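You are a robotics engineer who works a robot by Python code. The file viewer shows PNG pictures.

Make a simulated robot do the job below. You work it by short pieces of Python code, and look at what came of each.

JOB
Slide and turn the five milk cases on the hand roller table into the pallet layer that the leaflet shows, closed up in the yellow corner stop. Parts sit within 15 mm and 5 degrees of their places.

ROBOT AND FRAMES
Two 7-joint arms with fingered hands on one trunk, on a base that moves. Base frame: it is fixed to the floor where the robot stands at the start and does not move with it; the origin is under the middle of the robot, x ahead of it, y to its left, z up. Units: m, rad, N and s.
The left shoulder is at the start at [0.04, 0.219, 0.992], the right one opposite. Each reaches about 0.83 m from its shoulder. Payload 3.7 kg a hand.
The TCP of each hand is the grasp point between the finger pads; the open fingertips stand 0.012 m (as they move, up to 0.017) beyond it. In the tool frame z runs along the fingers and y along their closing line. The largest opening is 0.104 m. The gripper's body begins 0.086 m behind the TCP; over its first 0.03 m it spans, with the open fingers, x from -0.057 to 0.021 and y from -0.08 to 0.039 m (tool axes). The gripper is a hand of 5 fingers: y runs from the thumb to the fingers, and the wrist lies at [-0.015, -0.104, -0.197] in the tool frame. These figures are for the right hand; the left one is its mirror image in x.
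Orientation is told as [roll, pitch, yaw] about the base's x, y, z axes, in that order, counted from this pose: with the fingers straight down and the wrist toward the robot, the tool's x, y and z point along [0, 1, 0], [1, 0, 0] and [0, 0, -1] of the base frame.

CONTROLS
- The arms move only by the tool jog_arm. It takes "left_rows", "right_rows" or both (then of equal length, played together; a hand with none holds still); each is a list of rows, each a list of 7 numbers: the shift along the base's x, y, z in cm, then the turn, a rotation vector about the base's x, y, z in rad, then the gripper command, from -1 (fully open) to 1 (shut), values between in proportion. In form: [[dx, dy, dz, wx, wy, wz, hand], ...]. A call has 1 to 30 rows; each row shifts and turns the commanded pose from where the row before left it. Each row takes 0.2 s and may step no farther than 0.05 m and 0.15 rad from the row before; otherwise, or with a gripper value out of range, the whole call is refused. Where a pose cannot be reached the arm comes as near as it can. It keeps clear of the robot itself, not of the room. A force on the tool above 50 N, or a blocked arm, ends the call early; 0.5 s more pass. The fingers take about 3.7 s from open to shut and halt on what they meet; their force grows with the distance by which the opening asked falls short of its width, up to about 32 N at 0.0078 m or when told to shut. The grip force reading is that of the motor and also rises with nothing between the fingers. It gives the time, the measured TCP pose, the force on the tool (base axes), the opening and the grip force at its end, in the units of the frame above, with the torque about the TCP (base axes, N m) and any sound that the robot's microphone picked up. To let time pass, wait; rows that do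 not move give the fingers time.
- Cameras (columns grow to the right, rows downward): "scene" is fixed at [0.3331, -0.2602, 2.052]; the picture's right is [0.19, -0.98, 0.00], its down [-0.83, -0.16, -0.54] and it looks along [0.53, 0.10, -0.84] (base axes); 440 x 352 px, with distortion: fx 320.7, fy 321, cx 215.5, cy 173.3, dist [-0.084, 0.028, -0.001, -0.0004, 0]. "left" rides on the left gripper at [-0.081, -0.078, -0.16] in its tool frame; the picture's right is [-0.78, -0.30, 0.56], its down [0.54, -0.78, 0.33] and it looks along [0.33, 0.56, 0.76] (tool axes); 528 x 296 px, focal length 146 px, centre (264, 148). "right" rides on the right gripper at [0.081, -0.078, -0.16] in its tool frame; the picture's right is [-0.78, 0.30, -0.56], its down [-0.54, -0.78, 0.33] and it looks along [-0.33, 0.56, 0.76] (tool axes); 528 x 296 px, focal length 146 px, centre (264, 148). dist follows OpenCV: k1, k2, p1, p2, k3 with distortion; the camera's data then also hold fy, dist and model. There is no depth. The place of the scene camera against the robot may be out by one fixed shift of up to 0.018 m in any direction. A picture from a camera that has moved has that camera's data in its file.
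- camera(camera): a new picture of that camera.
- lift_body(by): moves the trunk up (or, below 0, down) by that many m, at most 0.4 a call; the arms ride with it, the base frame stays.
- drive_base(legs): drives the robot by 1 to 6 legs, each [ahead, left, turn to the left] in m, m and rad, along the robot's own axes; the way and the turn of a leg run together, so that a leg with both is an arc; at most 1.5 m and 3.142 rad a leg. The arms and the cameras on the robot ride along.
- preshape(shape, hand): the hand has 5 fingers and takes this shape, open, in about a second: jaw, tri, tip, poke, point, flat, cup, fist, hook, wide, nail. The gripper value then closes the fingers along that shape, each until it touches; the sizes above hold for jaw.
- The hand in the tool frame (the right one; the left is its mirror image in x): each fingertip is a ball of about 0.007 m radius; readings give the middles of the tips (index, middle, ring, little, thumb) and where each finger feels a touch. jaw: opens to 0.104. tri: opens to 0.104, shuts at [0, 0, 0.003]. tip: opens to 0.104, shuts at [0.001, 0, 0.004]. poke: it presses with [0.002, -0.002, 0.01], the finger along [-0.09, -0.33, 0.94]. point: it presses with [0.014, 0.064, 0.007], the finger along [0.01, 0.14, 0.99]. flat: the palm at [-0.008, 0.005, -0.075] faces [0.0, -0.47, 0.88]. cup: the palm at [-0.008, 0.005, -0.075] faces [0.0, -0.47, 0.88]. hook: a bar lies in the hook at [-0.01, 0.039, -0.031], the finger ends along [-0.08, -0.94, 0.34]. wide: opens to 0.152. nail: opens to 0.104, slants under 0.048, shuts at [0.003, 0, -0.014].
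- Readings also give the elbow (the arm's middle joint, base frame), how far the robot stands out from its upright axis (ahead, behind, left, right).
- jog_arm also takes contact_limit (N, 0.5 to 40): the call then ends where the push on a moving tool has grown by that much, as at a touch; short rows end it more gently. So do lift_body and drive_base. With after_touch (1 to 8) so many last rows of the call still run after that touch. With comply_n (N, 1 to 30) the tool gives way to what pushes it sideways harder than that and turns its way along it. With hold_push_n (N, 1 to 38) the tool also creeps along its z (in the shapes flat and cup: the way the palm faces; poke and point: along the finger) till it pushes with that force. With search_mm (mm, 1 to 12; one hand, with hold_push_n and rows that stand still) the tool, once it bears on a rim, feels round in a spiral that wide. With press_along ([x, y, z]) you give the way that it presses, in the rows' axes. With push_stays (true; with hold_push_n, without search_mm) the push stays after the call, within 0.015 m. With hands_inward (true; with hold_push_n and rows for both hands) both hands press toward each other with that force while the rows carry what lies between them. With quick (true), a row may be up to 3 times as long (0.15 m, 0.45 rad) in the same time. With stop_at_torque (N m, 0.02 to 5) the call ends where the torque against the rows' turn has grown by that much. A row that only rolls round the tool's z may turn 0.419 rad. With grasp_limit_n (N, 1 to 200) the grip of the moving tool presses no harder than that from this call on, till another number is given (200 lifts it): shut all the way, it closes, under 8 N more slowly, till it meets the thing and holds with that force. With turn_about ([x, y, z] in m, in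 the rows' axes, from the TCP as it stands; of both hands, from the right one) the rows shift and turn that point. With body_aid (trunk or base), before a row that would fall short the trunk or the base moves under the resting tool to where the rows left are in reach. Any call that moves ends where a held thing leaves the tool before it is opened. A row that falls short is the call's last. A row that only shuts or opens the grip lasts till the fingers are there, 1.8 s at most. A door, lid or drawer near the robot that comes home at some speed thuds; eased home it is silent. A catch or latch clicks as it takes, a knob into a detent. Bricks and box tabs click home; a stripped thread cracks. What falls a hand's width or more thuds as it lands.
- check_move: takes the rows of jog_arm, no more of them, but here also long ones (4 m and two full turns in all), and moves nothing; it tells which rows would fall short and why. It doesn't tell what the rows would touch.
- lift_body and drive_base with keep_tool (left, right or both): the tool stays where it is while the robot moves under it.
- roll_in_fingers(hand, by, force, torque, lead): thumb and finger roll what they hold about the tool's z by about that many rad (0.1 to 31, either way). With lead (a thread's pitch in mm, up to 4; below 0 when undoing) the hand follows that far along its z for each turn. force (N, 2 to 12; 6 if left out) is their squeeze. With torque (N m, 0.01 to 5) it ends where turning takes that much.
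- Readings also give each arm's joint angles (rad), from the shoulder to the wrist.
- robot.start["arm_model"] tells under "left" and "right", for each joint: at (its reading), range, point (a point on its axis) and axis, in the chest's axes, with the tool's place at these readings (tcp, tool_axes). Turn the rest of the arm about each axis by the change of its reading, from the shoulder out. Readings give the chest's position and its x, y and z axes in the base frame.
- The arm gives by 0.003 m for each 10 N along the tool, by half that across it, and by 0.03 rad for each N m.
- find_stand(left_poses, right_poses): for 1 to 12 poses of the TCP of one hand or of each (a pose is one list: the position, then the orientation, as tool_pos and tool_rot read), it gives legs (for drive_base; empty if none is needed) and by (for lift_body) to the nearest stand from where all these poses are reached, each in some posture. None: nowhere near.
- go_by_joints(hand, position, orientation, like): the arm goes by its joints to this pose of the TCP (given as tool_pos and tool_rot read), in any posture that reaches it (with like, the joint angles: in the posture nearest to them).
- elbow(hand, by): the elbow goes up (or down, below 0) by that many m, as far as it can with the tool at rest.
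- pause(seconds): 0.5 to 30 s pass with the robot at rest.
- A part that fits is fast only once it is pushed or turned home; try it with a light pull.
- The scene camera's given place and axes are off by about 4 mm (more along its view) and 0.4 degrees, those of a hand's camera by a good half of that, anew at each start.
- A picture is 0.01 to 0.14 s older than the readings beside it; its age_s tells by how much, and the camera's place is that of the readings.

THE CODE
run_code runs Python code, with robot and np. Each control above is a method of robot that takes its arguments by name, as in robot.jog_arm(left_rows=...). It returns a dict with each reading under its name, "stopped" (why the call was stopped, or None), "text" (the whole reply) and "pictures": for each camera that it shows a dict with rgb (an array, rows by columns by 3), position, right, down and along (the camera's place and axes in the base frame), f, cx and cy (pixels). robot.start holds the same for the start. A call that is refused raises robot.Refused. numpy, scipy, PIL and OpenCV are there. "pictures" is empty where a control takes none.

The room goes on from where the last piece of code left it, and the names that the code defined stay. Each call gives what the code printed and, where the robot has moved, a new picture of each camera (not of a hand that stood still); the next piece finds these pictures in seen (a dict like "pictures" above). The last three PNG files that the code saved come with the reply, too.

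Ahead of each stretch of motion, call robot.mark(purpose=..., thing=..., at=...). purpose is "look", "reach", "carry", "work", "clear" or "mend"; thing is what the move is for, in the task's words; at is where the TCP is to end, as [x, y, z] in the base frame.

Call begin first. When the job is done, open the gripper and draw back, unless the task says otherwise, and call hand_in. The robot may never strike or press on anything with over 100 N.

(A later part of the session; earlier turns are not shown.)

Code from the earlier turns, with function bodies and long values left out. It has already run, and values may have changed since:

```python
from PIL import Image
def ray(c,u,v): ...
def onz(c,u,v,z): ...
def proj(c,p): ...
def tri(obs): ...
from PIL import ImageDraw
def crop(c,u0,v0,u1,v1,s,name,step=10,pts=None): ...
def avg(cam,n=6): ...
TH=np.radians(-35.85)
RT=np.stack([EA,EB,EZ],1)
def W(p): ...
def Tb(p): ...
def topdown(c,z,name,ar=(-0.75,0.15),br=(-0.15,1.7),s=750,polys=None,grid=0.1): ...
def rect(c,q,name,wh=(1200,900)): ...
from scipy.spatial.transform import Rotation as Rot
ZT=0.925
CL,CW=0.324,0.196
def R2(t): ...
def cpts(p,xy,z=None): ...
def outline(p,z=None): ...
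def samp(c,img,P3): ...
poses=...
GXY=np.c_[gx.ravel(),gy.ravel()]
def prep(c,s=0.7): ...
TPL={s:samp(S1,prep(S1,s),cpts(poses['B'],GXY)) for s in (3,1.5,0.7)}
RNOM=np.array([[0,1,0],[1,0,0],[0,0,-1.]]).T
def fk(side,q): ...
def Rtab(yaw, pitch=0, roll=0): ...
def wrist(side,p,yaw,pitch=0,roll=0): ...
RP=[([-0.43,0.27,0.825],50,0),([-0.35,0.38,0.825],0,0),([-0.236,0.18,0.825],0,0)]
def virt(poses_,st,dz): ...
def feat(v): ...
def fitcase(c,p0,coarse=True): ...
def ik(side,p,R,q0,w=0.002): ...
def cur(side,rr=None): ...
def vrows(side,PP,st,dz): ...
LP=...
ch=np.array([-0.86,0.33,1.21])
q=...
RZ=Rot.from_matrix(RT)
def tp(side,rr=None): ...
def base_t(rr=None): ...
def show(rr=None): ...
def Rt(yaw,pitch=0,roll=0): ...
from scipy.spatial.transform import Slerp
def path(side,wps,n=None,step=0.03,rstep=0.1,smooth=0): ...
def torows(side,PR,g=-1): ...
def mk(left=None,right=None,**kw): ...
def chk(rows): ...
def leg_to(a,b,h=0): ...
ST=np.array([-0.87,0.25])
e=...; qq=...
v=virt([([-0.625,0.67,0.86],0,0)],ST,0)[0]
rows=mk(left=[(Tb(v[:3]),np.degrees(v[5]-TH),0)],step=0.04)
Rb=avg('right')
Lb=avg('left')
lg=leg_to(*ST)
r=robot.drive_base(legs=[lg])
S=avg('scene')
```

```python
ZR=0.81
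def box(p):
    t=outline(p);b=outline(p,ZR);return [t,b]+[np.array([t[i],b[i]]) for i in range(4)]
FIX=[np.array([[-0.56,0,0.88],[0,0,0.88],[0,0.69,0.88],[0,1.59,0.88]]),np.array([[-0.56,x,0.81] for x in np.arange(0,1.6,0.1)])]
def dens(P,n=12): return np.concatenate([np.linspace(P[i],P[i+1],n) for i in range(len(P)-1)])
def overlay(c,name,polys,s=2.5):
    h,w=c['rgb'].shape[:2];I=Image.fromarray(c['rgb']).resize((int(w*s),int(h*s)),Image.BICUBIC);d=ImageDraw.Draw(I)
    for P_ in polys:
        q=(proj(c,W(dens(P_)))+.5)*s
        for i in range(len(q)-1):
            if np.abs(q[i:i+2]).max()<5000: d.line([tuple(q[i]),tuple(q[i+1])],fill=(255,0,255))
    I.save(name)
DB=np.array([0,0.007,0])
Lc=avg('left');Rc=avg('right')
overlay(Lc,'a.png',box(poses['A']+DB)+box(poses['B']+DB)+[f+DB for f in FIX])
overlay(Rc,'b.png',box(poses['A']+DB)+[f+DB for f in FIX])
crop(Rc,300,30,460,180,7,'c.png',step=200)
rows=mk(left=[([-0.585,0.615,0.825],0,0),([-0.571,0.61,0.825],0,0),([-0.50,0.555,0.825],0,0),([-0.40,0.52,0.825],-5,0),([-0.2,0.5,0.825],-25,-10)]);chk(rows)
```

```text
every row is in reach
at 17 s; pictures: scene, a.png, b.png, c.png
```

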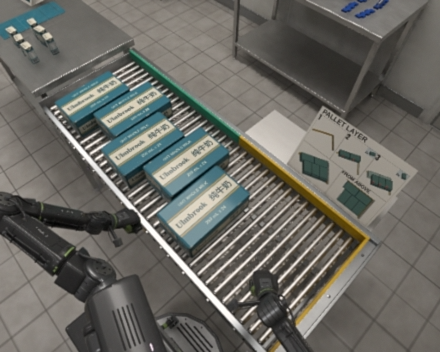

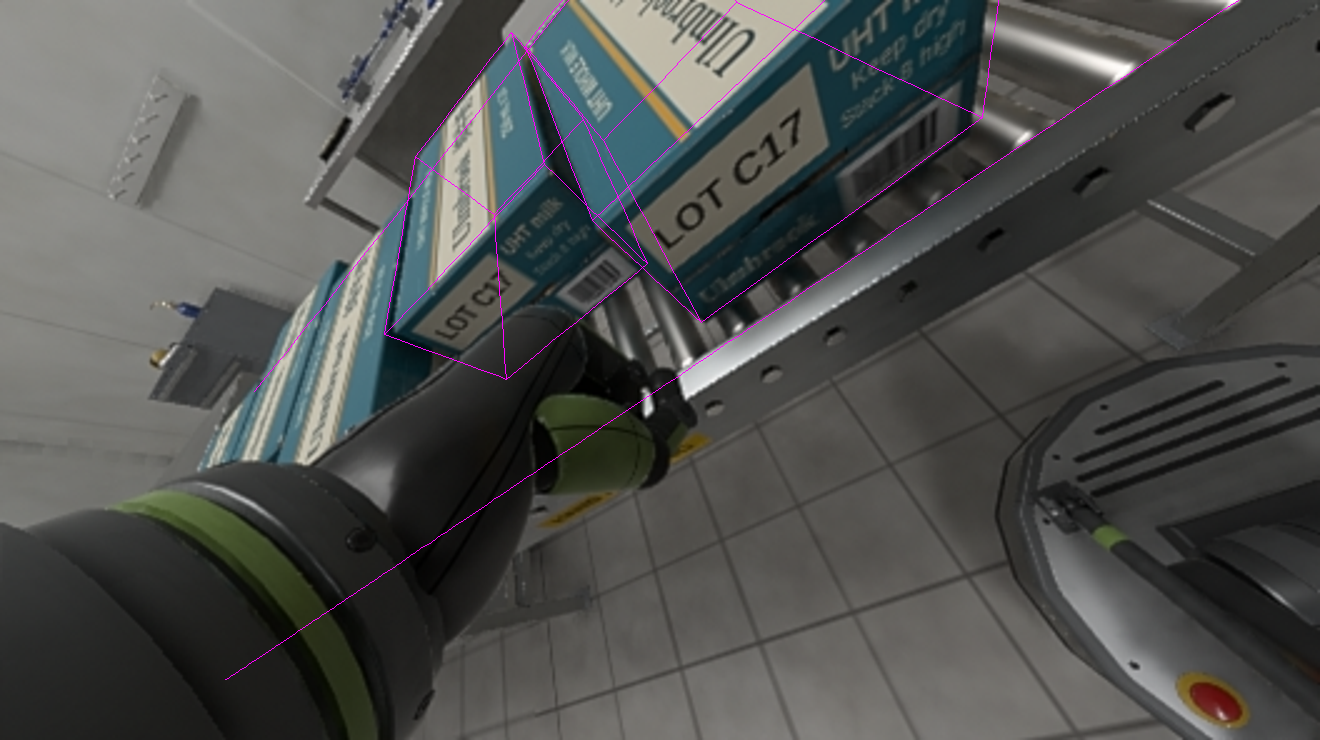

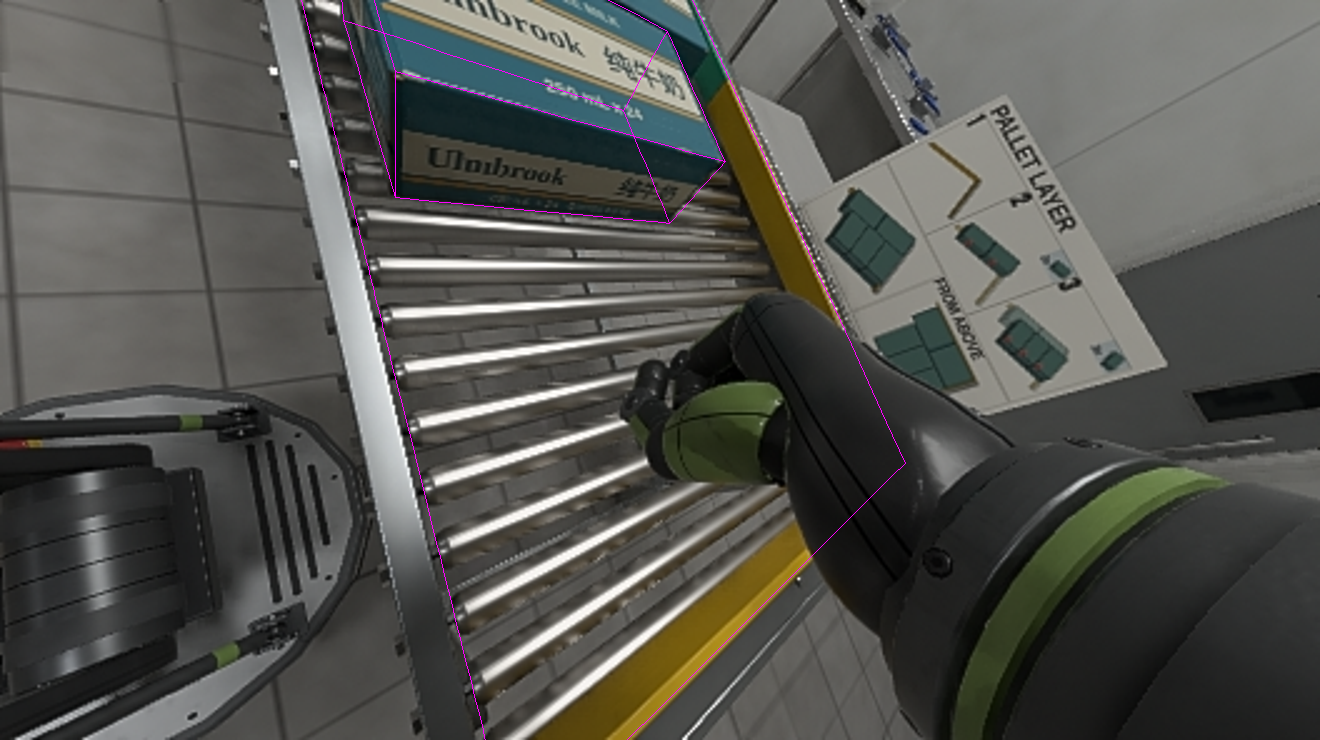

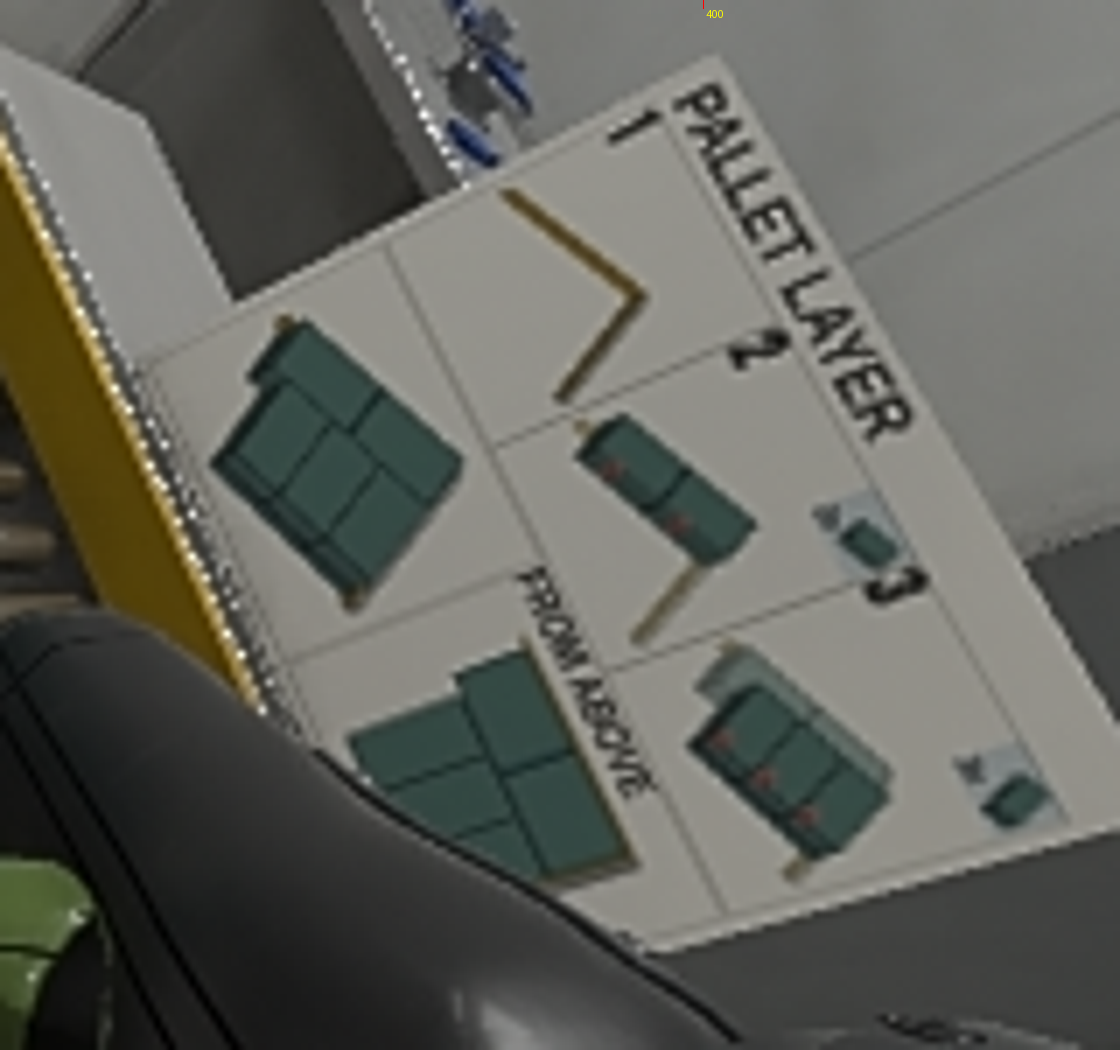

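```python
for k in poses: poses[k]=np.array(poses[k])+DB
FIX=[f+DB for f in FIX]
def scene(n=4):
    c=avg('scene',n);c['position']=c['position']+RT@DB;return c
def search(c,p0,da=0.06,dt=0.4):
    img=prep(c,3);best=[];sub=slice(None,None,7)
    for t in np.arange(-dt,dt+.01,0.1):
        for a in np.arange(-da,da+.001,0.02):
            for b in np.arange(-da,da+.001,0.02):
                p=np.array(p0)+[a,b,t];e=np.minimum(np.abs(samp(c,img,cpts(p,GXY[sub]))-TPL[3][sub]).mean(1),40).mean();best.append((e,tuple(p)))
    return np.array(min(best)[1])
def look(guess={},keys='',br=(-0.1,1.1),s=1000):
    global S
    S=scene()
    for k in sorted(set(list(guess)+list(keys))):
        p0=search(S,guess[k]) if k in guess else poses[k]
        p,e=fitcase(S,p0,k in guess);poses[k]=p;print(k,p[:2].round(4),'deg %.1f'%np.degrees(p[2]),'res %.2f'%e)
    topdown(S,ZT,'top.png',ar=(-0.75,0.08),br=br,s=s,polys=[outline(p) for p in poses.values()])
robot.mark(purpose="reach",thing="first milk case",at=W([-0.578,0.60,0.825]).tolist())
rows=mk(left=[([-0.60,0.625,0.835],0,0),([-0.578,0.602,0.825],0,0)],right=[([-0.46,0.18,0.90],48,0)],step=0.02)
if chk(rows): r=robot.jog_arm(**rows);show()
robot.mark(purpose="work",thing="first milk case",at=W([-0.48,0.55,0.825]).tolist())
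rows=mk(left=[([-0.568,0.60,0.825],0,0),([-0.48,0.55,0.825],0,0)],right=[([-0.44,0.21,0.835],52,0)],step=0.01)
if chk(rows): r=robot.jog_arm(**rows);show()
look({'A':[-0.32,0.44,-0.3]},'B')
```

```text
every row is in reach
t 18.5 stopped None base [-0.863  0.252 -0.004] chest z 1.171 {}
  left [-0.5779  0.6035  0.8277] rpy [-0.1 -0.3  0.2] F [-0.1  0.5 -0.4] M [0.01 0.03 0.  ] elb [-0.85  0.79  1.2 ] q [ 0.66  1.75 -1.48  2.43  0.16 -0.69  1.47]
  right [-0.4597  0.1802  0.9002] rpy [ 0.1 -0.1 48.1] F [ 0.2 -0.5 -0.2] M [ 0.03 -0.01 -0.03] elb [-0.6  -0.19  1.14] q [ 1.43  0.83 -1.68  2.16  0.98 -0.9   0.66]
every row is in reach
t 22.1 stopped None base [-0.863  0.252 -0.004] chest z 1.1718 {'left_touch': [[-0.0115, 0.0366, -0.0792], None, None, None, None]}
  left [-0.4862  0.5466  0.825 ] rpy [ 0.1 -1.8 -0.8] F [-16.3  -0.    0.7] M [ 0.04 -1.3  -0.19] elb [-0.77  0.78  1.12] q [ 0.75  1.38 -1.32  2.28  0.4  -0.95  1.27]
  right [-0.4403  0.2097  0.8351] rpy [-0.2  0.1 51.9] F [ 0.1  0.2 -0.4] M [-0.01 -0.04  0.01] elb [-0.58 -0.15  1.1 ] q [ 1.31  0.68 -1.74  1.96  0.89 -0.78  0.61]
A [-0.3072  0.4455] deg -12.9 res 0.09
B [-0.2791  0.7501] deg -0.6 res 0.01
at 22 s; pictures: scene, right, left, top.png
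```

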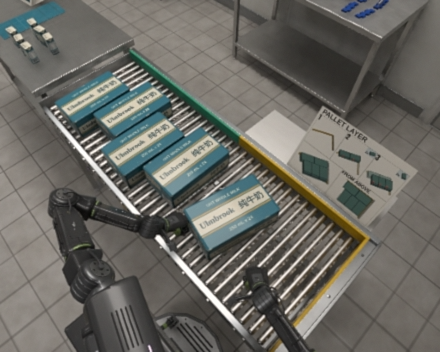

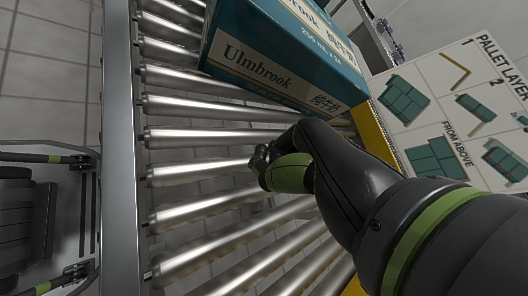

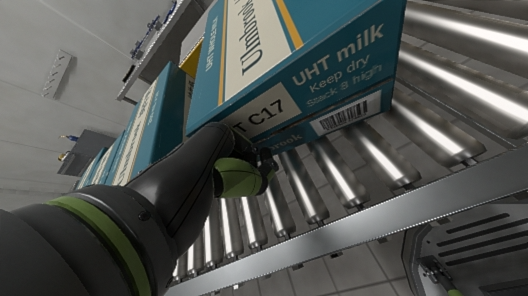

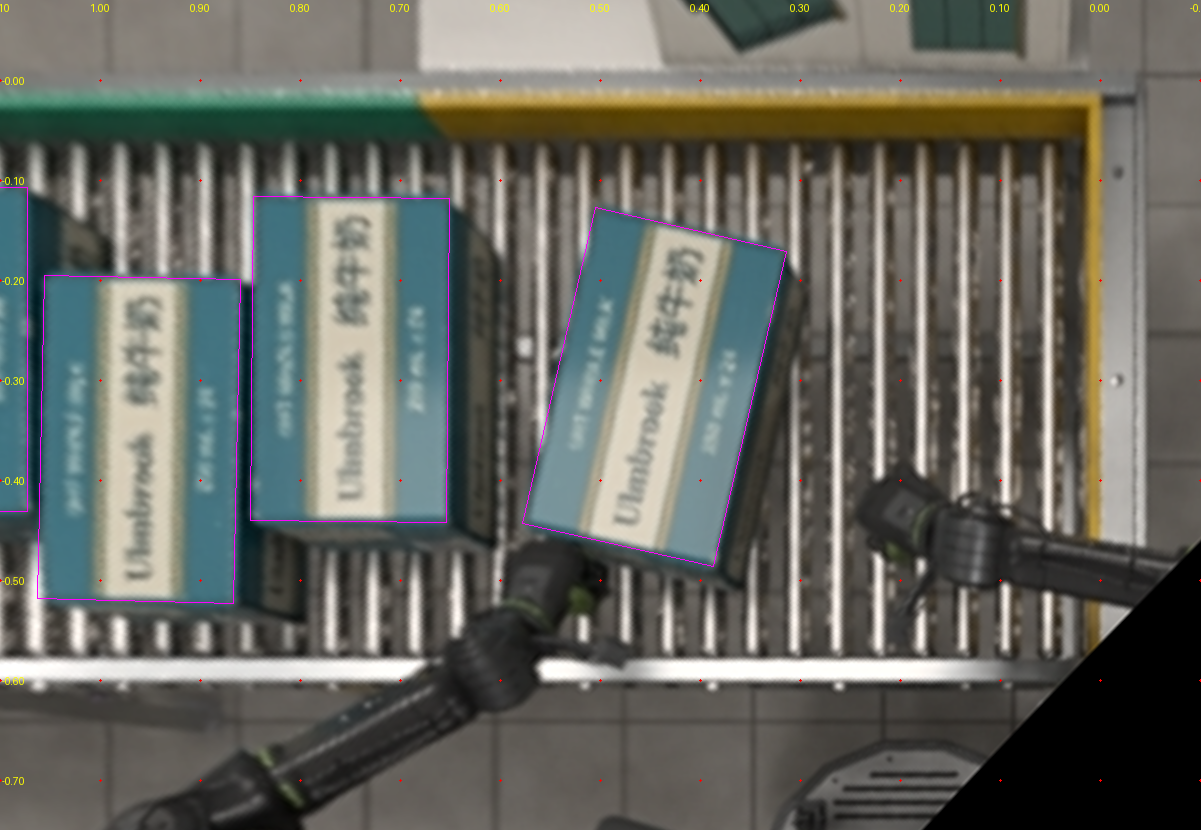

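```python
robot.mark(purpose="work",thing="first milk case",at=W([-0.39,0.54,0.825]).tolist())
rows=mk(left=[([-0.39,0.54,0.825],-6,-3)],right=[([-0.362,0.255,0.825],53,-3)],step=0.012)
if chk(rows): r=robot.jog_arm(**rows);show()
look({'A':[-0.257,0.387,-0.62]})
def incase(side,k,tool=None):
    p,R=tp(side);out=[]
    for t in (r.get(side+'_touch') or []) if tool is None else [tool]:
        if t is not None:
            q=p+R.apply(RNOM@np.array(t));out.append(np.r_[R2(-poses[k][2])@(q[:2]-poses[k][:2]),q[2]])
    return np.array(out)
print(incase('left','A'),incase('right','A',[-0.01,0.04,-0.075]))
```

```text
every row is in reach
t 24.4 stopped None base [-0.863  0.252 -0.002] chest z 1.1718 {'left_touch': [None, None, None, None, [-0.022, -0.0047, -0.0264]], 'right_touch': [[0.0135, 0.0366, -0.0787], None, None, None, None]}
  left [-0.3847  0.5441  0.8219] rpy [-0.1 -0.9 -5.2] F [-0.7  3.4  0. ] M [-0.06 -0.02 -0.06] elb [-0.71  0.76  1.09] q [ 0.89  1.16 -1.26  1.93  0.69 -0.89  0.92]
  right [-0.3593  0.255   0.8242] rpy [ 0.2 -3.3 53. ] F [ 0.4 -1.3 -0.5] M [ 0.12 -0.08  0.  ] elb [-0.55 -0.1   1.1 ] q [ 1.33  0.48 -1.74  1.6   1.07 -0.62  0.4 ]
A [-0.2784  0.3659] deg -21.9 res 0.10
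[[-0.1637  0.103   0.8482]] [[-0.0145 -0.1014  0.9014]]
at 24 s; pictures: scene, right, left, top.png
```

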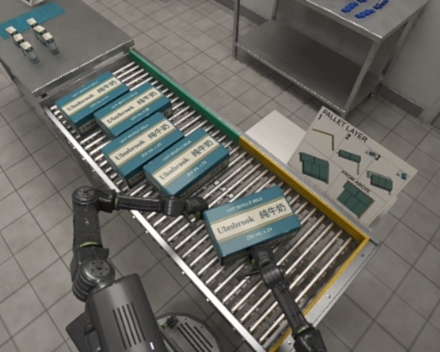

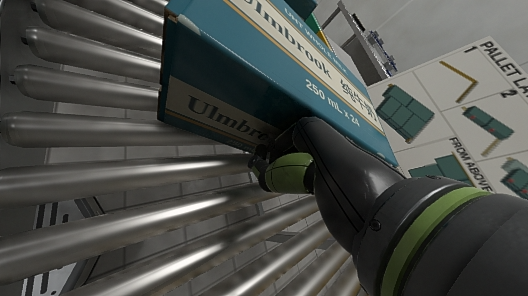

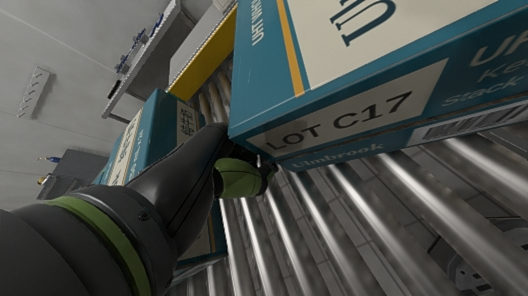

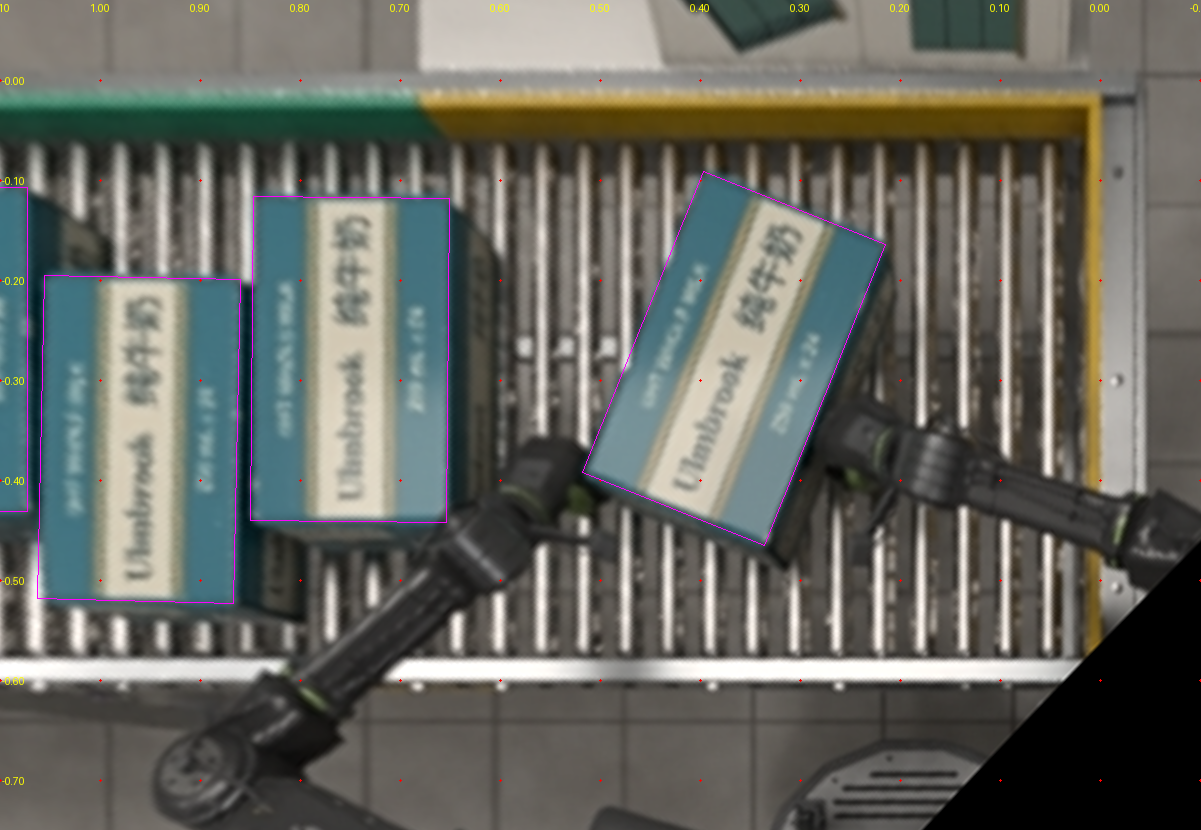

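```python
SPH=np.array([[0.008,0.029,-0.078,0.009],[-0.011,0.032,-0.077,0.009],[-0.03,0.029,-0.08,0.009],[-0.049,0.023,-0.085,0.009],[0.0206,0.019,-0.019,0.007],[0.016,-0.005,-0.028,0.008],[0.008,-0.03,-0.08,0.015],[0.006,0.024,-0.035,0.008],[-0.011,0.026,-0.033,0.008]])
def sph(side,R):
    c=SPH[:,:3]*([1,1,1] if side=='right' else [-1,1,1]);return R.apply(c@RNOM.T)
def onface(side,p,xy,n,yaw,pitch=0,gap=0,z=0.825,ref=0):
    """TCP so that the fist touches the face (outward normal n, case frame) with its knuckle `ref` at xy"""
    c=sph(side,Rt(yaw,pitch))[:,:2];N=R2(p[2])@np.array(n,float);Tn=np.array([-N[1],N[0]]);q=np.array(p[:2])+R2(p[2])@np.array(xy)
    h=np.max(-c@N+SPH[:,3]);t=q+N*(h+gap)-Tn*(c[ref]@Tn)
    return ([t[0],t[1],z],yaw,pitch)
CMD={s:tp(s) for s in ('left','right')}
_tp=tp
def sync(*sides):
    for s in sides or ('left','right'): CMD[s]=_tp(s)
def path(side,wps,n=None,step=0.03,rstep=0.1):
    p0,R0_=CMD[side];Ps=[p0]+[np.array(w[0],float) for w in wps];Rs=[R0_]+[Rt(*w[1:]) for w in wps]
    L=np.r_[0,np.cumsum([max(np.linalg.norm(Ps[i+1]-Ps[i])/step,(Rs[i+1]*Rs[i].inv()).magnitude()/rstep,1e-3) for i in range(len(wps))])]
    n=n or int(np.ceil(L[-1]));t=np.linspace(0,L[-1],n+1)[1:];t[-1]=L[-1]
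    sl=Slerp(L,Rot.concatenate(Rs));Ps=np.array(Ps)
    return [(np.array([np.interp(x,L,Ps[:,k]) for k in range(3)]),sl(x)) for x in t]
def torows(side,PR,g=-1):
    p,R=CMD[side];rows=[]
    for p2,Rn in PR:
        rows.append([float(x) for x in [*(RT@(p2-p)*100),*(RT@(Rn*R.inv()).as_rotvec()),g]]);p,R=p2,Rn
    return rows
def direct(**d): return {s+'_rows':torows(s,[(np.array(w[0]),Rt(*w[1:])) for w in ws]) for s,ws in d.items()}
def go(rows,force=False,**kw):
    global r
    if not chk(rows) and not force: raise RuntimeError('not in reach')
    r=robot.jog_arm(**rows,**kw)
    for k,v in rows.items():
        s=k[:-5];p,R=CMD[s]
        for q in v: p=p+np.array(q[:3])@RT/100;R=Rot.from_rotvec(np.array(q[3:6])@RT)*R
        CMD[s]=(p,R)
        if r['stopped']: sync(s)
    show()
def vpush(p,th1,rate,b1,n,yL=0.065,xR=0.11,amax=-0.15):
    Ls,Rs=[],[]
    for u in np.linspace(0,1,n+1):
        th=p[2]+u*(np.radians(th1)-p[2]);q=np.array([p[0]+rate*(p[2]-th),p[1]+u*(b1-p[1]),th]);d=np.degrees(th)
        y=min(yL,(amax-q[0]+CL/2*np.cos(th))/max(-np.sin(th),.1))
        Ls.append(onface('left',q,(-CL/2,y),(-1,0),np.interp(-d,[20,60,90],[-8,-35,-42]),np.interp(-d,[55,80],[0,-10])))
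        Rs.append(onface('right',q,(-xR,-CW/2),(0,-1),np.interp(-d,[20,90],[57,0]),0))
    return Ls,Rs,q
Ls,Rs,q=vpush(poses['A'],-55,0.125,0.31,14)
l0=onface('left',poses['A'],(-CL/2,0.065),(-1,0),-9,0,gap=0.005);r0=onface('right',poses['A'],(-0.11,-CW/2),(0,-1),55,0,gap=0.005)
print(l0,r0,Ls[-1],Rs[-1],q)
robot.mark(purpose="mend",thing="first milk case",at=W(l0[0]).tolist())
go(mk(left=[([-0.41,0.55,0.825],-6,0),([-0.435,0.54,0.825],-8,0),l0],right=[onface('right',poses['A'],(-0.03,-CW/2),(0,-1),54,0,gap=0.009),r0],step=0.02))
robot.mark(purpose="work",thing="first milk case",at=W(Ls[-1][0]).tolist())
go(direct(left=Ls,right=Rs))
look({'A':q});print(incase('left','A'),incase('right','A'))
```

```text
([np.float64(-0.44476594985041995), np.float64(0.504367104689823), 0.825], -9, 0) ([np.float64(-0.43233683230969694), np.float64(0.2747433314448846), 0.825], 55, 0) ([np.float64(-0.27157497492493665), np.float64(0.5093758209747429), 0.825], np.float64(-31.625), np.float64(0.0)) ([np.float64(-0.37933057864983893), np.float64(0.3173899202434829), 0.825], np.float64(28.5), 0) [-0.2062  0.31   -0.9599]
every row is in reach
t 26.7 stopped None base [-0.863  0.252 -0.004] chest z 1.1705 {}
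  left [-0.4444  0.5015  0.8272] rpy [-0.2 -0.1 -9.1] F [ 0.3 -0.1  0.6] M [ 0.01 -0.02 -0.01] elb [-0.72  0.76  1.09] q [ 0.87  1.21 -1.32  2.17  0.58 -0.98  1.05]
  right [-0.4348  0.2729  0.8252] rpy [-0.2  0.2 54.8] F [0.8 0.3 0.2] M [-0.01  0.   -0.02] elb [-0.55 -0.1   1.1 ] q [ 1.32  0.48 -1.76  1.84  0.88 -0.79  0.65]
every row is in reach
t 30.2 stopped None base [-0.863  0.252 -0.004] chest z 1.1717 {'left_touch': [[-0.0129, 0.0369, -0.0789], None, None, None, None], 'right_touch': [[0.0123, 0.0368, -0.0793], [-0.009, 0.0411, -0.0786], None, None, None]}
  left [-0.2732  0.5105  0.8261] rpy [ -0.5  -1.5 -31.5] F [-4.6  8.3  0.2] M [-0.64 -0.36  0.03] elb [-0.62  0.7   1.08] q [ 1.11  0.86 -1.32  1.34  1.38 -0.73 -0.11]
  right [-0.3845  0.3158  0.8234] rpy [ 0.4 -1.4 28.3] F [-9.1 -7.4 -0.3] M [ 0.62 -0.69 -0.2 ] elb [-0.54 -0.04  1.06] q [ 1.22  0.27 -1.64  1.66  0.62 -1.07  1.11]
A [-0.2098  0.3088] deg -52.1 res 0.09
[[-0.1613  0.0748  0.906 ]] [[-0.1186 -0.0973  0.9037]
 [-0.0969 -0.0966  0.9029]]
at 30 s; pictures: scene, right, left, top.png
```

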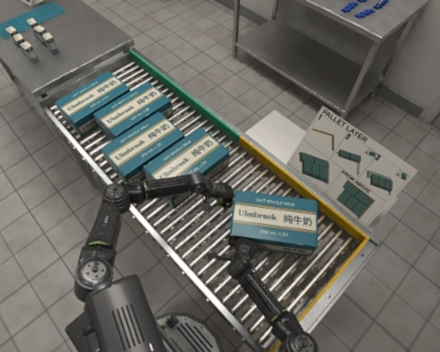

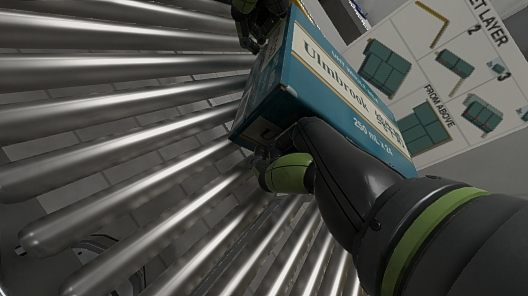

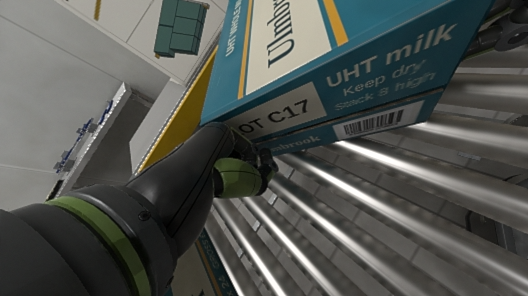

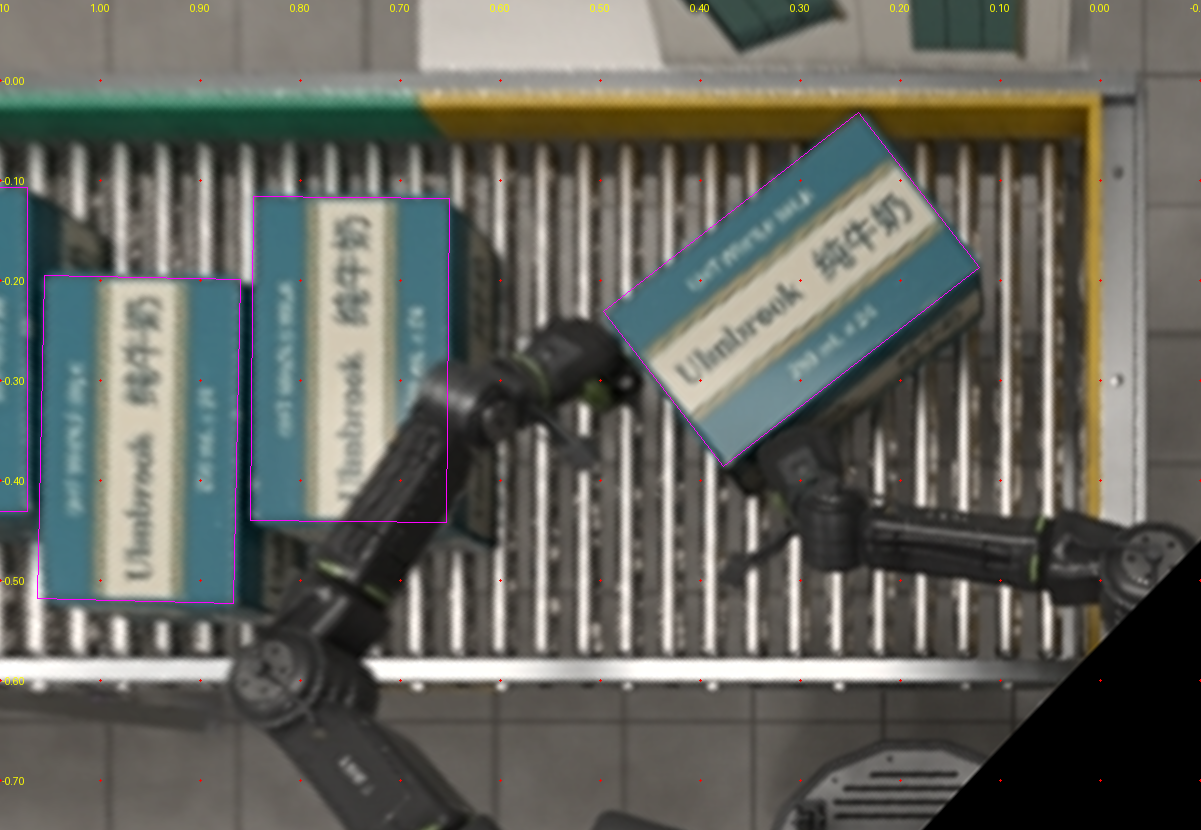

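```python
def vfinish(p,a1,b1,n,yL,xR0,xR1,amax=-0.15,lyaw=(-32,-42),ryaw=(28.5,4),lpit=-12):
    Ls,Rs=[],[]
    for u in np.linspace(0,1,n+1)[1:]:
        th=p[2]+u*(-np.pi/2-p[2]);q=np.array([p[0]+0.004+u*(a1-p[0]-0.004),p[1]+u*(b1-p[1]),th])
        y=min(yL,(amax-q[0]+CL/2*np.cos(th))/max(-np.sin(th),.1))
        Ls.append(onface('left',q,(-CL/2,y),(-1,0),lyaw[0]+u*(lyaw[1]-lyaw[0]),lpit*min(1,u*1.5)))
        Rs.append(onface('right',q,(-(xR0+u*(xR1-xR0)),-CW/2),(0,-1),ryaw[0]+u*(ryaw[1]-ryaw[0]),0))
    return Ls,Rs,q
Ls,Rs,q=vfinish(poses['A'],-0.10,0.215,18,0.07,0.116,0.095)
print(Ls[0],Rs[0],Ls[-1],Rs[-1])
robot.mark(purpose="work",thing="first milk case",at=W(Rs[-1][0]).tolist())
go(direct(left=Ls,right=Rs))
look({'A':q});print(incase('left','A'),incase('right','A'))
```

```text
([np.float64(-0.26208444108447854), np.float64(0.5048353413913483), 0.825], np.float64(-32.55555555555556), np.float64(-1.0)) ([np.float64(-0.3760793257169769), np.float64(0.3137427034234243), 0.825], np.float64(27.13888888888889), 0) ([np.float64(-0.1536755468816214), np.float64(0.40910116341222263), 0.825], np.float64(-42.0), -12) ([np.float64(-0.23968937081949976), np.float64(0.29999654985934177), 0.825], np.float64(4.0), 0)
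every row is in reach
t 34.5 stopped None base [-0.863  0.252 -0.004] chest z 1.1712 {'right_touch': [None, [-0.0107, 0.041, -0.0787], None, None, None]}
  left [-0.1516  0.4054  0.8262] rpy [  0.2 -12.4 -42.1] F [ 0.1  0.3 -0.3] M [ 0.03 -0.02 -0.01] elb [-0.53  0.54  1.06] q [ 1.16  0.28 -1.05  0.48  1.71 -0.74 -0.93]
  right [-0.2464  0.3041  0.8235] rpy [ 0.2 -1.4  4.1] F [-13.1  -0.6  -1.2] M [ 0.04 -1.02 -0.15] elb [-0.53  0.05  1.08] q [ 1.26  0.01 -1.57  1.    0.7  -1.05  1.15]
A [-0.1115  0.2058] deg -90.5 res 0.10
[] [[-0.0894 -0.0959  0.9031]]
at 34 s; pictures: scene, right, left, top.png
```

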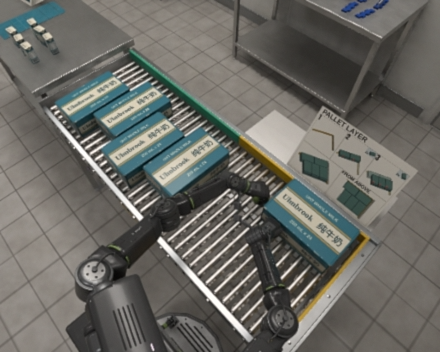

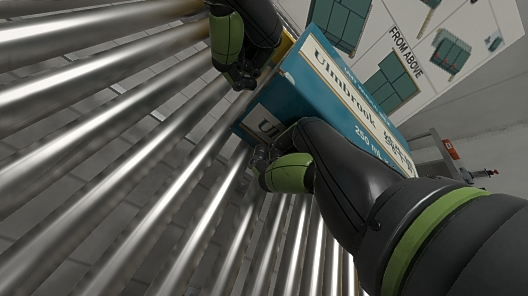

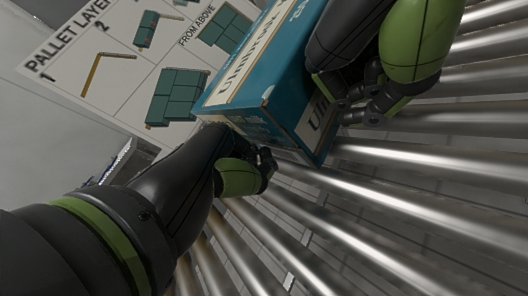

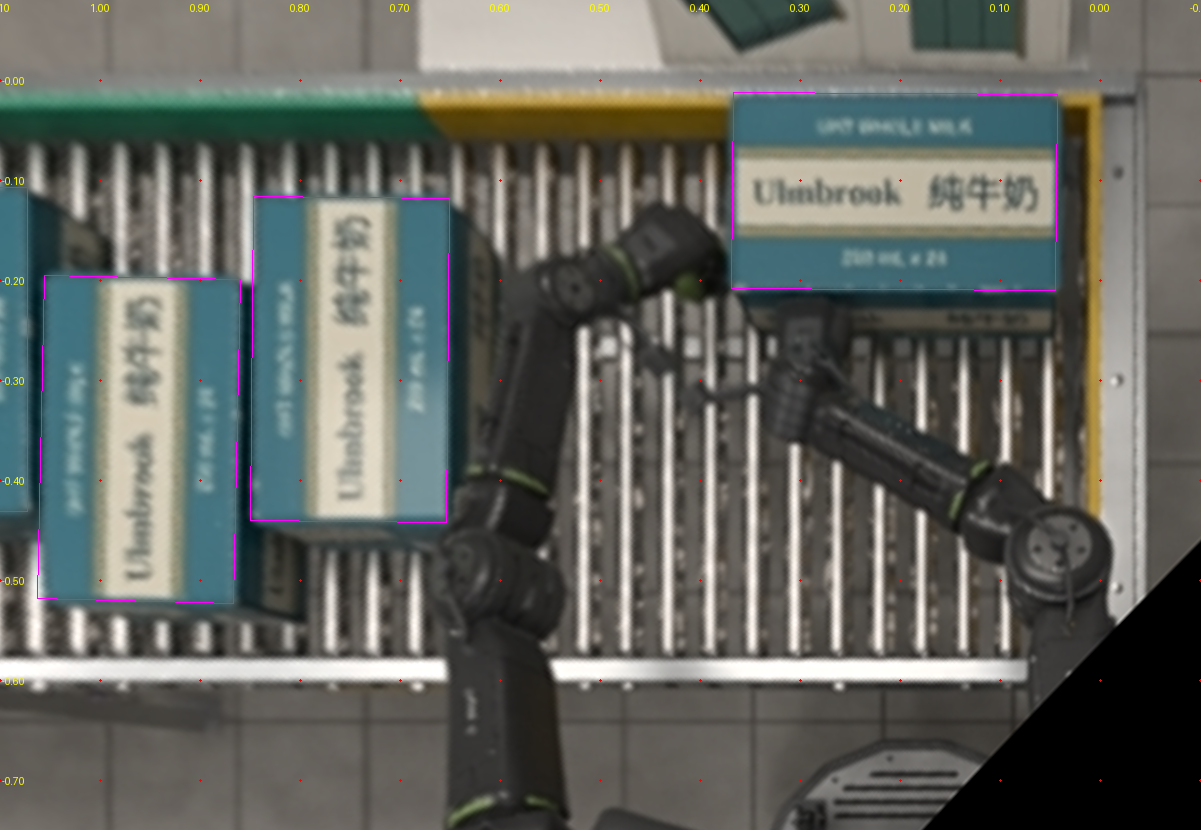

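```python
robot.mark(purpose="work",thing="first milk case",at=W([-0.229,0.18,0.825]).tolist())
go(mk(left=[([-0.154,0.367,0.825],-42,-12)],right=[([-0.246,0.27,0.825],3,0),([-0.246,0.18,0.825],0,0)],step=0.016))
go(mk(right=[([-0.228,0.178,0.825],0,0)],step=0.005))
look({'A':[-0.1,0.171,-np.pi/2]});print(incase('left','A'),incase('right','A'),CMD['right'][0])
```

```text
every row is in reach
t 37.3 stopped None base [-0.863  0.252 -0.002] chest z 1.171 {'left_touch': [None, None, None, None, [-0.0235, 0.0232, -0.012]], 'right_touch': [None, [-0.0099, 0.041, -0.079], None, None, None]}
  left [-0.1519  0.369   0.8275] rpy [  0.1 -12.5 -41.9] F [-0.4  8.1  0.9] M [-0.17 -0.04 -0.03] elb [-0.54  0.53  1.05] q [ 1.16  0.25 -1.1   0.55  1.63 -0.69 -0.79]
  right [-0.2484  0.1795  0.8268] rpy [-0.2  0.1  0.3] F [-0.4 -0.3  0.4] M [ 0.01 -0.07 -0.03] elb [-0.54 -0.06  1.08] q [ 1.26  0.36 -1.55  1.31  0.72 -1.08  1.15]
every row is in reach
t 38.6 stopped None base [-0.863  0.252 -0.002] chest z 1.1713 {'left_touch': [None, None, None, None, [-0.0254, 0.0249, -0.0135]], 'right_touch': [None, [-0.01, 0.0406, -0.0793], None, None, None]}
  left [-0.1548  0.3699  0.8271] rpy [  0.2 -12.4 -41.6] F [ 1.9  9.4 -0.1] M [-0.23  0.03  0.09] elb [-0.53  0.53  1.06] q [ 1.16  0.24 -1.09  0.53  1.64 -0.69 -0.8 ]
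  right [-0.2363  0.1787  0.8245] rpy [ 0.2 -2.8 -0.4] F [-24.7  -1.7   3.4] M [ 0.09 -2.06 -0.26] elb [-0.54 -0.06  1.07] q [ 1.24  0.34 -1.55  1.25  0.66 -1.03  1.18]
A [-0.1036  0.1743] deg -90.2 res 0.09
[[-0.1623 -0.0525  0.8456]] [[ 0.0064 -0.0961  0.9057]] [-0.228  0.178  0.825]
at 39 s; pictures: scene, right, left, top.png
```

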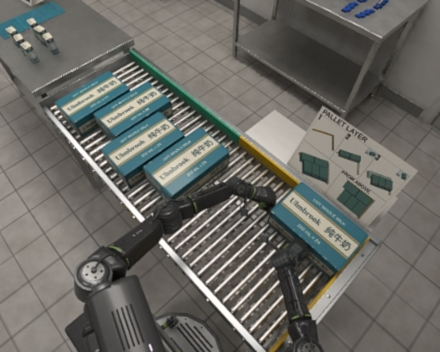

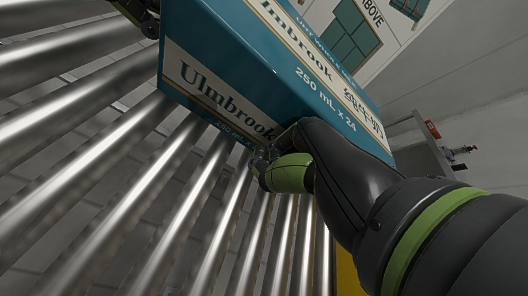

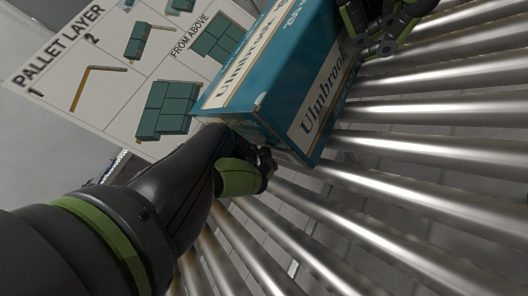

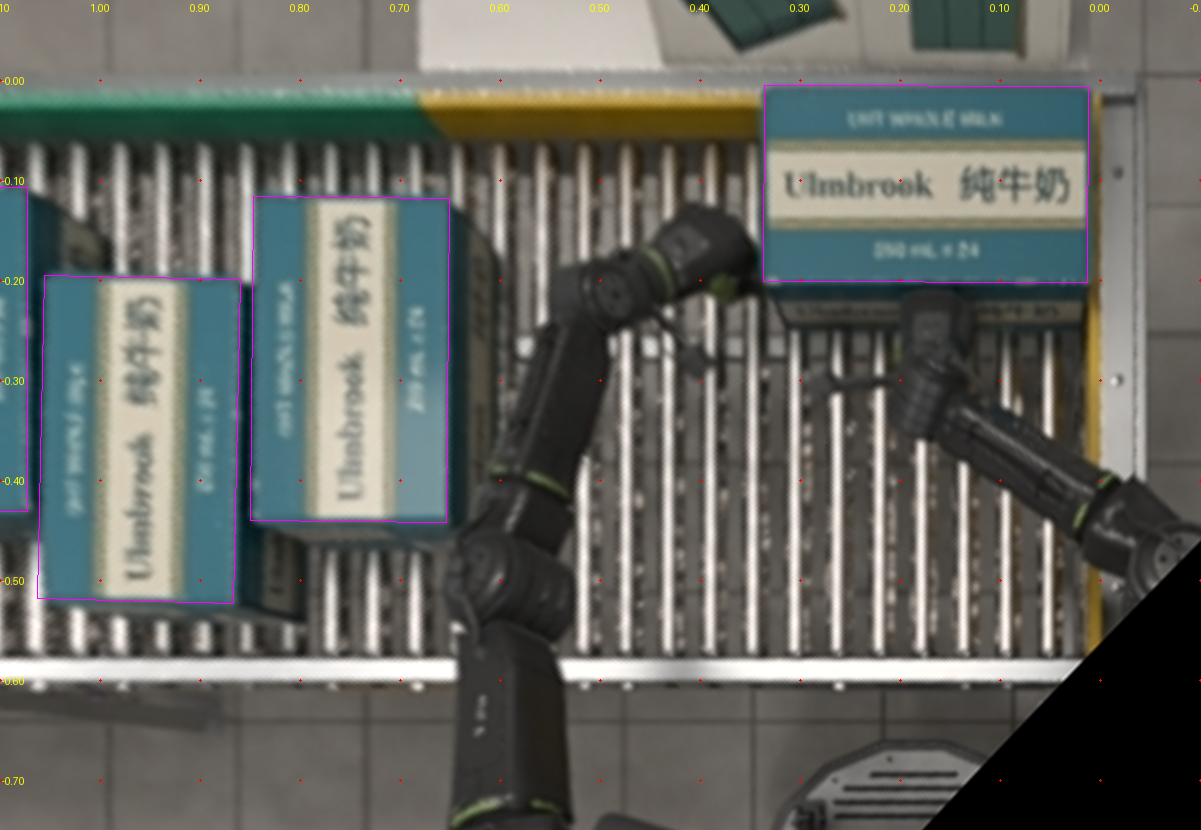

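```python
robot.mark(purpose="work",thing="first milk case",at=W([-0.223,0.178,0.825]).tolist())
go(mk(right=[([-0.223,0.178,0.825],0,0)],step=0.0025))
look(keys='A')
```

```text
every row is in reach
t 39.9 stopped None base [-0.863  0.252 -0.004] chest z 1.1713 {'left_touch': [None, None, None, None, [-0.0244, 0.0237, -0.0136]], 'right_touch': [None, [-0.0095, 0.0413, -0.0787], None, None, None]}
  left [-0.1534  0.3696  0.8285] rpy [  0.1 -12.4 -41.6] F [ 1.9 10.   0.1] M [-0.2   0.03  0.03] elb [-0.53  0.53  1.06] q [ 1.16  0.24 -1.09  0.53  1.64 -0.69 -0.8 ]
  right [-0.2322  0.18    0.8238] rpy [ 0.3 -2.8 -0.5] F [-24.2  -2.8   1.5] M [ 0.19 -2.04 -0.32] elb [-0.54 -0.05  1.07] q [ 1.25  0.33 -1.55  1.22  0.67 -1.02  1.16]
A [-0.0983  0.1742] deg -90.2 res 0.09
at 40 s; pictures: scene, right, top.png
```

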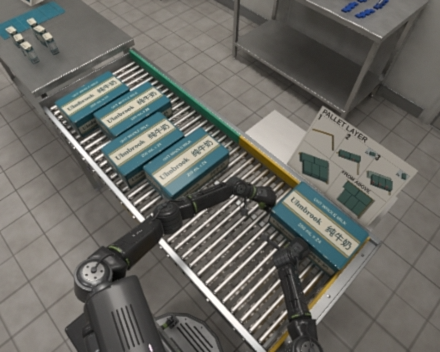

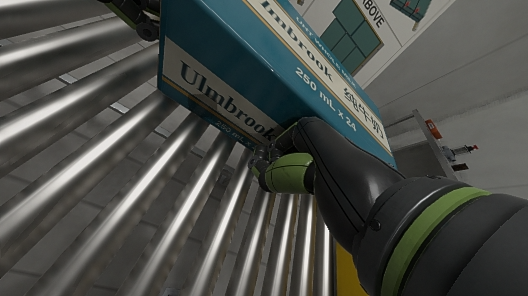

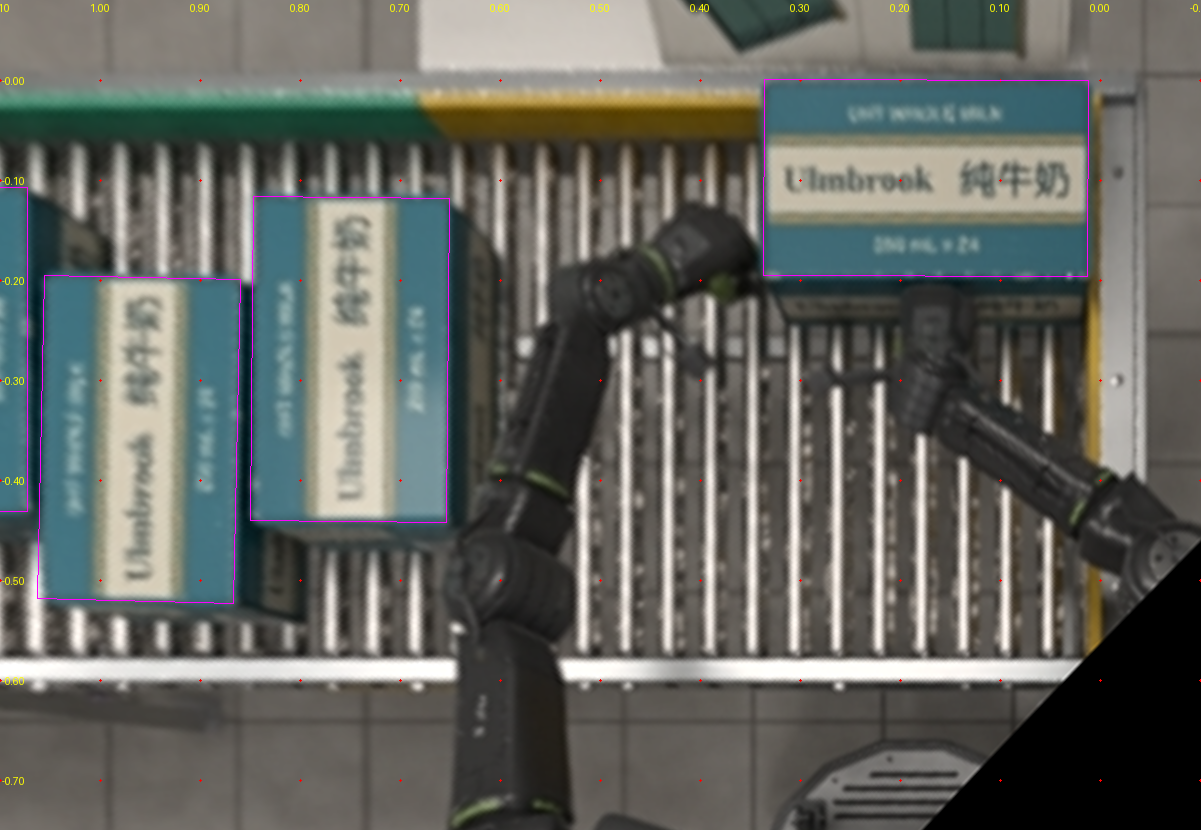

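```python
robot.mark(purpose="work",thing="first milk case",at=W([-0.218,0.178,0.825]).tolist())
go(mk(right=[([-0.211,0.178,0.825],0,0)],step=0.002),contact_limit=6)
look(keys='A');print(r['text'])
```

```text
every row is in reach
t 41.1 stopped stopped in row 4 (right hand): the force on the tool changed by as much as was asked; the commanded pose now lies on the row's line, as far along as the tool got base [-0.862  0.252 -0.004] chest z 1.1706 {'left_touch': [None, None, None, None, [-0.0267, 0.0238, -0.0137]], 'right_touch': [None, [-0.0098, 0.0418, -0.0788], None, None, None]}
  left [-0.151   0.3715  0.8259] rpy [  0.2 -12.5 -41.6] F [ 0.1  2.9 -0.5] M [-0.06 -0.    0.02] elb [-0.54  0.53  1.05] q [ 1.16  0.25 -1.09  0.55  1.63 -0.69 -0.79]
  right [-0.2283  0.1787  0.8209] rpy [ 0.3 -3.8 -0.5] F [-2.2 -0.2 -0.9] M [ 0.01 -0.2  -0.05] elb [-0.54 -0.05  1.07] q [ 1.24  0.33 -1.55  1.24  0.64 -1.01  1.18]
A [-0.0957  0.1743] deg -90.2 res 0.09
time_s: 41.1
left_tool_pos: [0.9796, -0.3631, 0.8259]
left_tool_rot: [0.003, -0.219, -1.351]
left_force: [1.8, 2.3, -0.5]
left_ft_torque: [-0.05, 0.03, 0.02]
left_finger_gap: 0.0961
left_gripper_force: 0.1
left_shape: fist
left_fingertips: [[-0.0061, -0.005, -0.0585], [0.0103, -0.0073, -0.0565], [0.0254, -0.0099, -0.0636], [0.0376, -0.011, -0.0673], [-0.0212, 0.019, -0.0198]]
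left_touch: [-, -, -, -, [-0.0267, 0.0238, -0.0137]]
left_joint angles: [1.159, 0.251, -1.093, 0.55, 1.634, -0.689, -0.791]
left_elbow: [0.7609, -0.0061, 1.0545]
right_tool_pos: [0.804, -0.4741, 0.8209]
right_tool_rot: [0.006, -0.066, -0.635]
right_force: [-1.9, 1.1, -0.9]
right_ft_torque: [-0.11, -0.17, -0.05]
right_finger_gap: 0.0959
right_gripper_force: 0.1
right_shape: fist
right_fingertips: [[0.0059, -0.0059, -0.0575], [-0.0102, -0.0071, -0.0577], [-0.0251, -0.0099, -0.0635], [-0.0371, -0.0093, -0.0664], [0.0189, 0.0174, -0.0192]]
right_touch: [-, [-0.0098, 0.0418, -0.0788], -, -, -]
right_joint angles: [1.237, 0.333, -1.548, 1.236, 0.641, -1.014, 1.18]
right_elbow: [0.4177, -0.4799, 1.0724]
right joints allow a turn about the tool's z of: [1.222, -1.396]
trunk travel left (down, up): [-0.408, 0.063]
robot x, y, heading: [0.3327, -0.0436, -0.63]
stands out: [0.759, 0.337, 0.353, 0.37]
chest position: [0.333, -0.0412, 1.1706]
chest axes: [[0.8074, -0.59, -0.0033], [0.59, 0.8074, -0.0009], [0.0032, -0.0013, 1.0]]
stopped in row 4 (right hand): the force on the tool changed by as much as was asked; the commanded pose now lies on the row's line, as far along as the tool got
at 41 s; pictures: scene, right, left, top.png
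```

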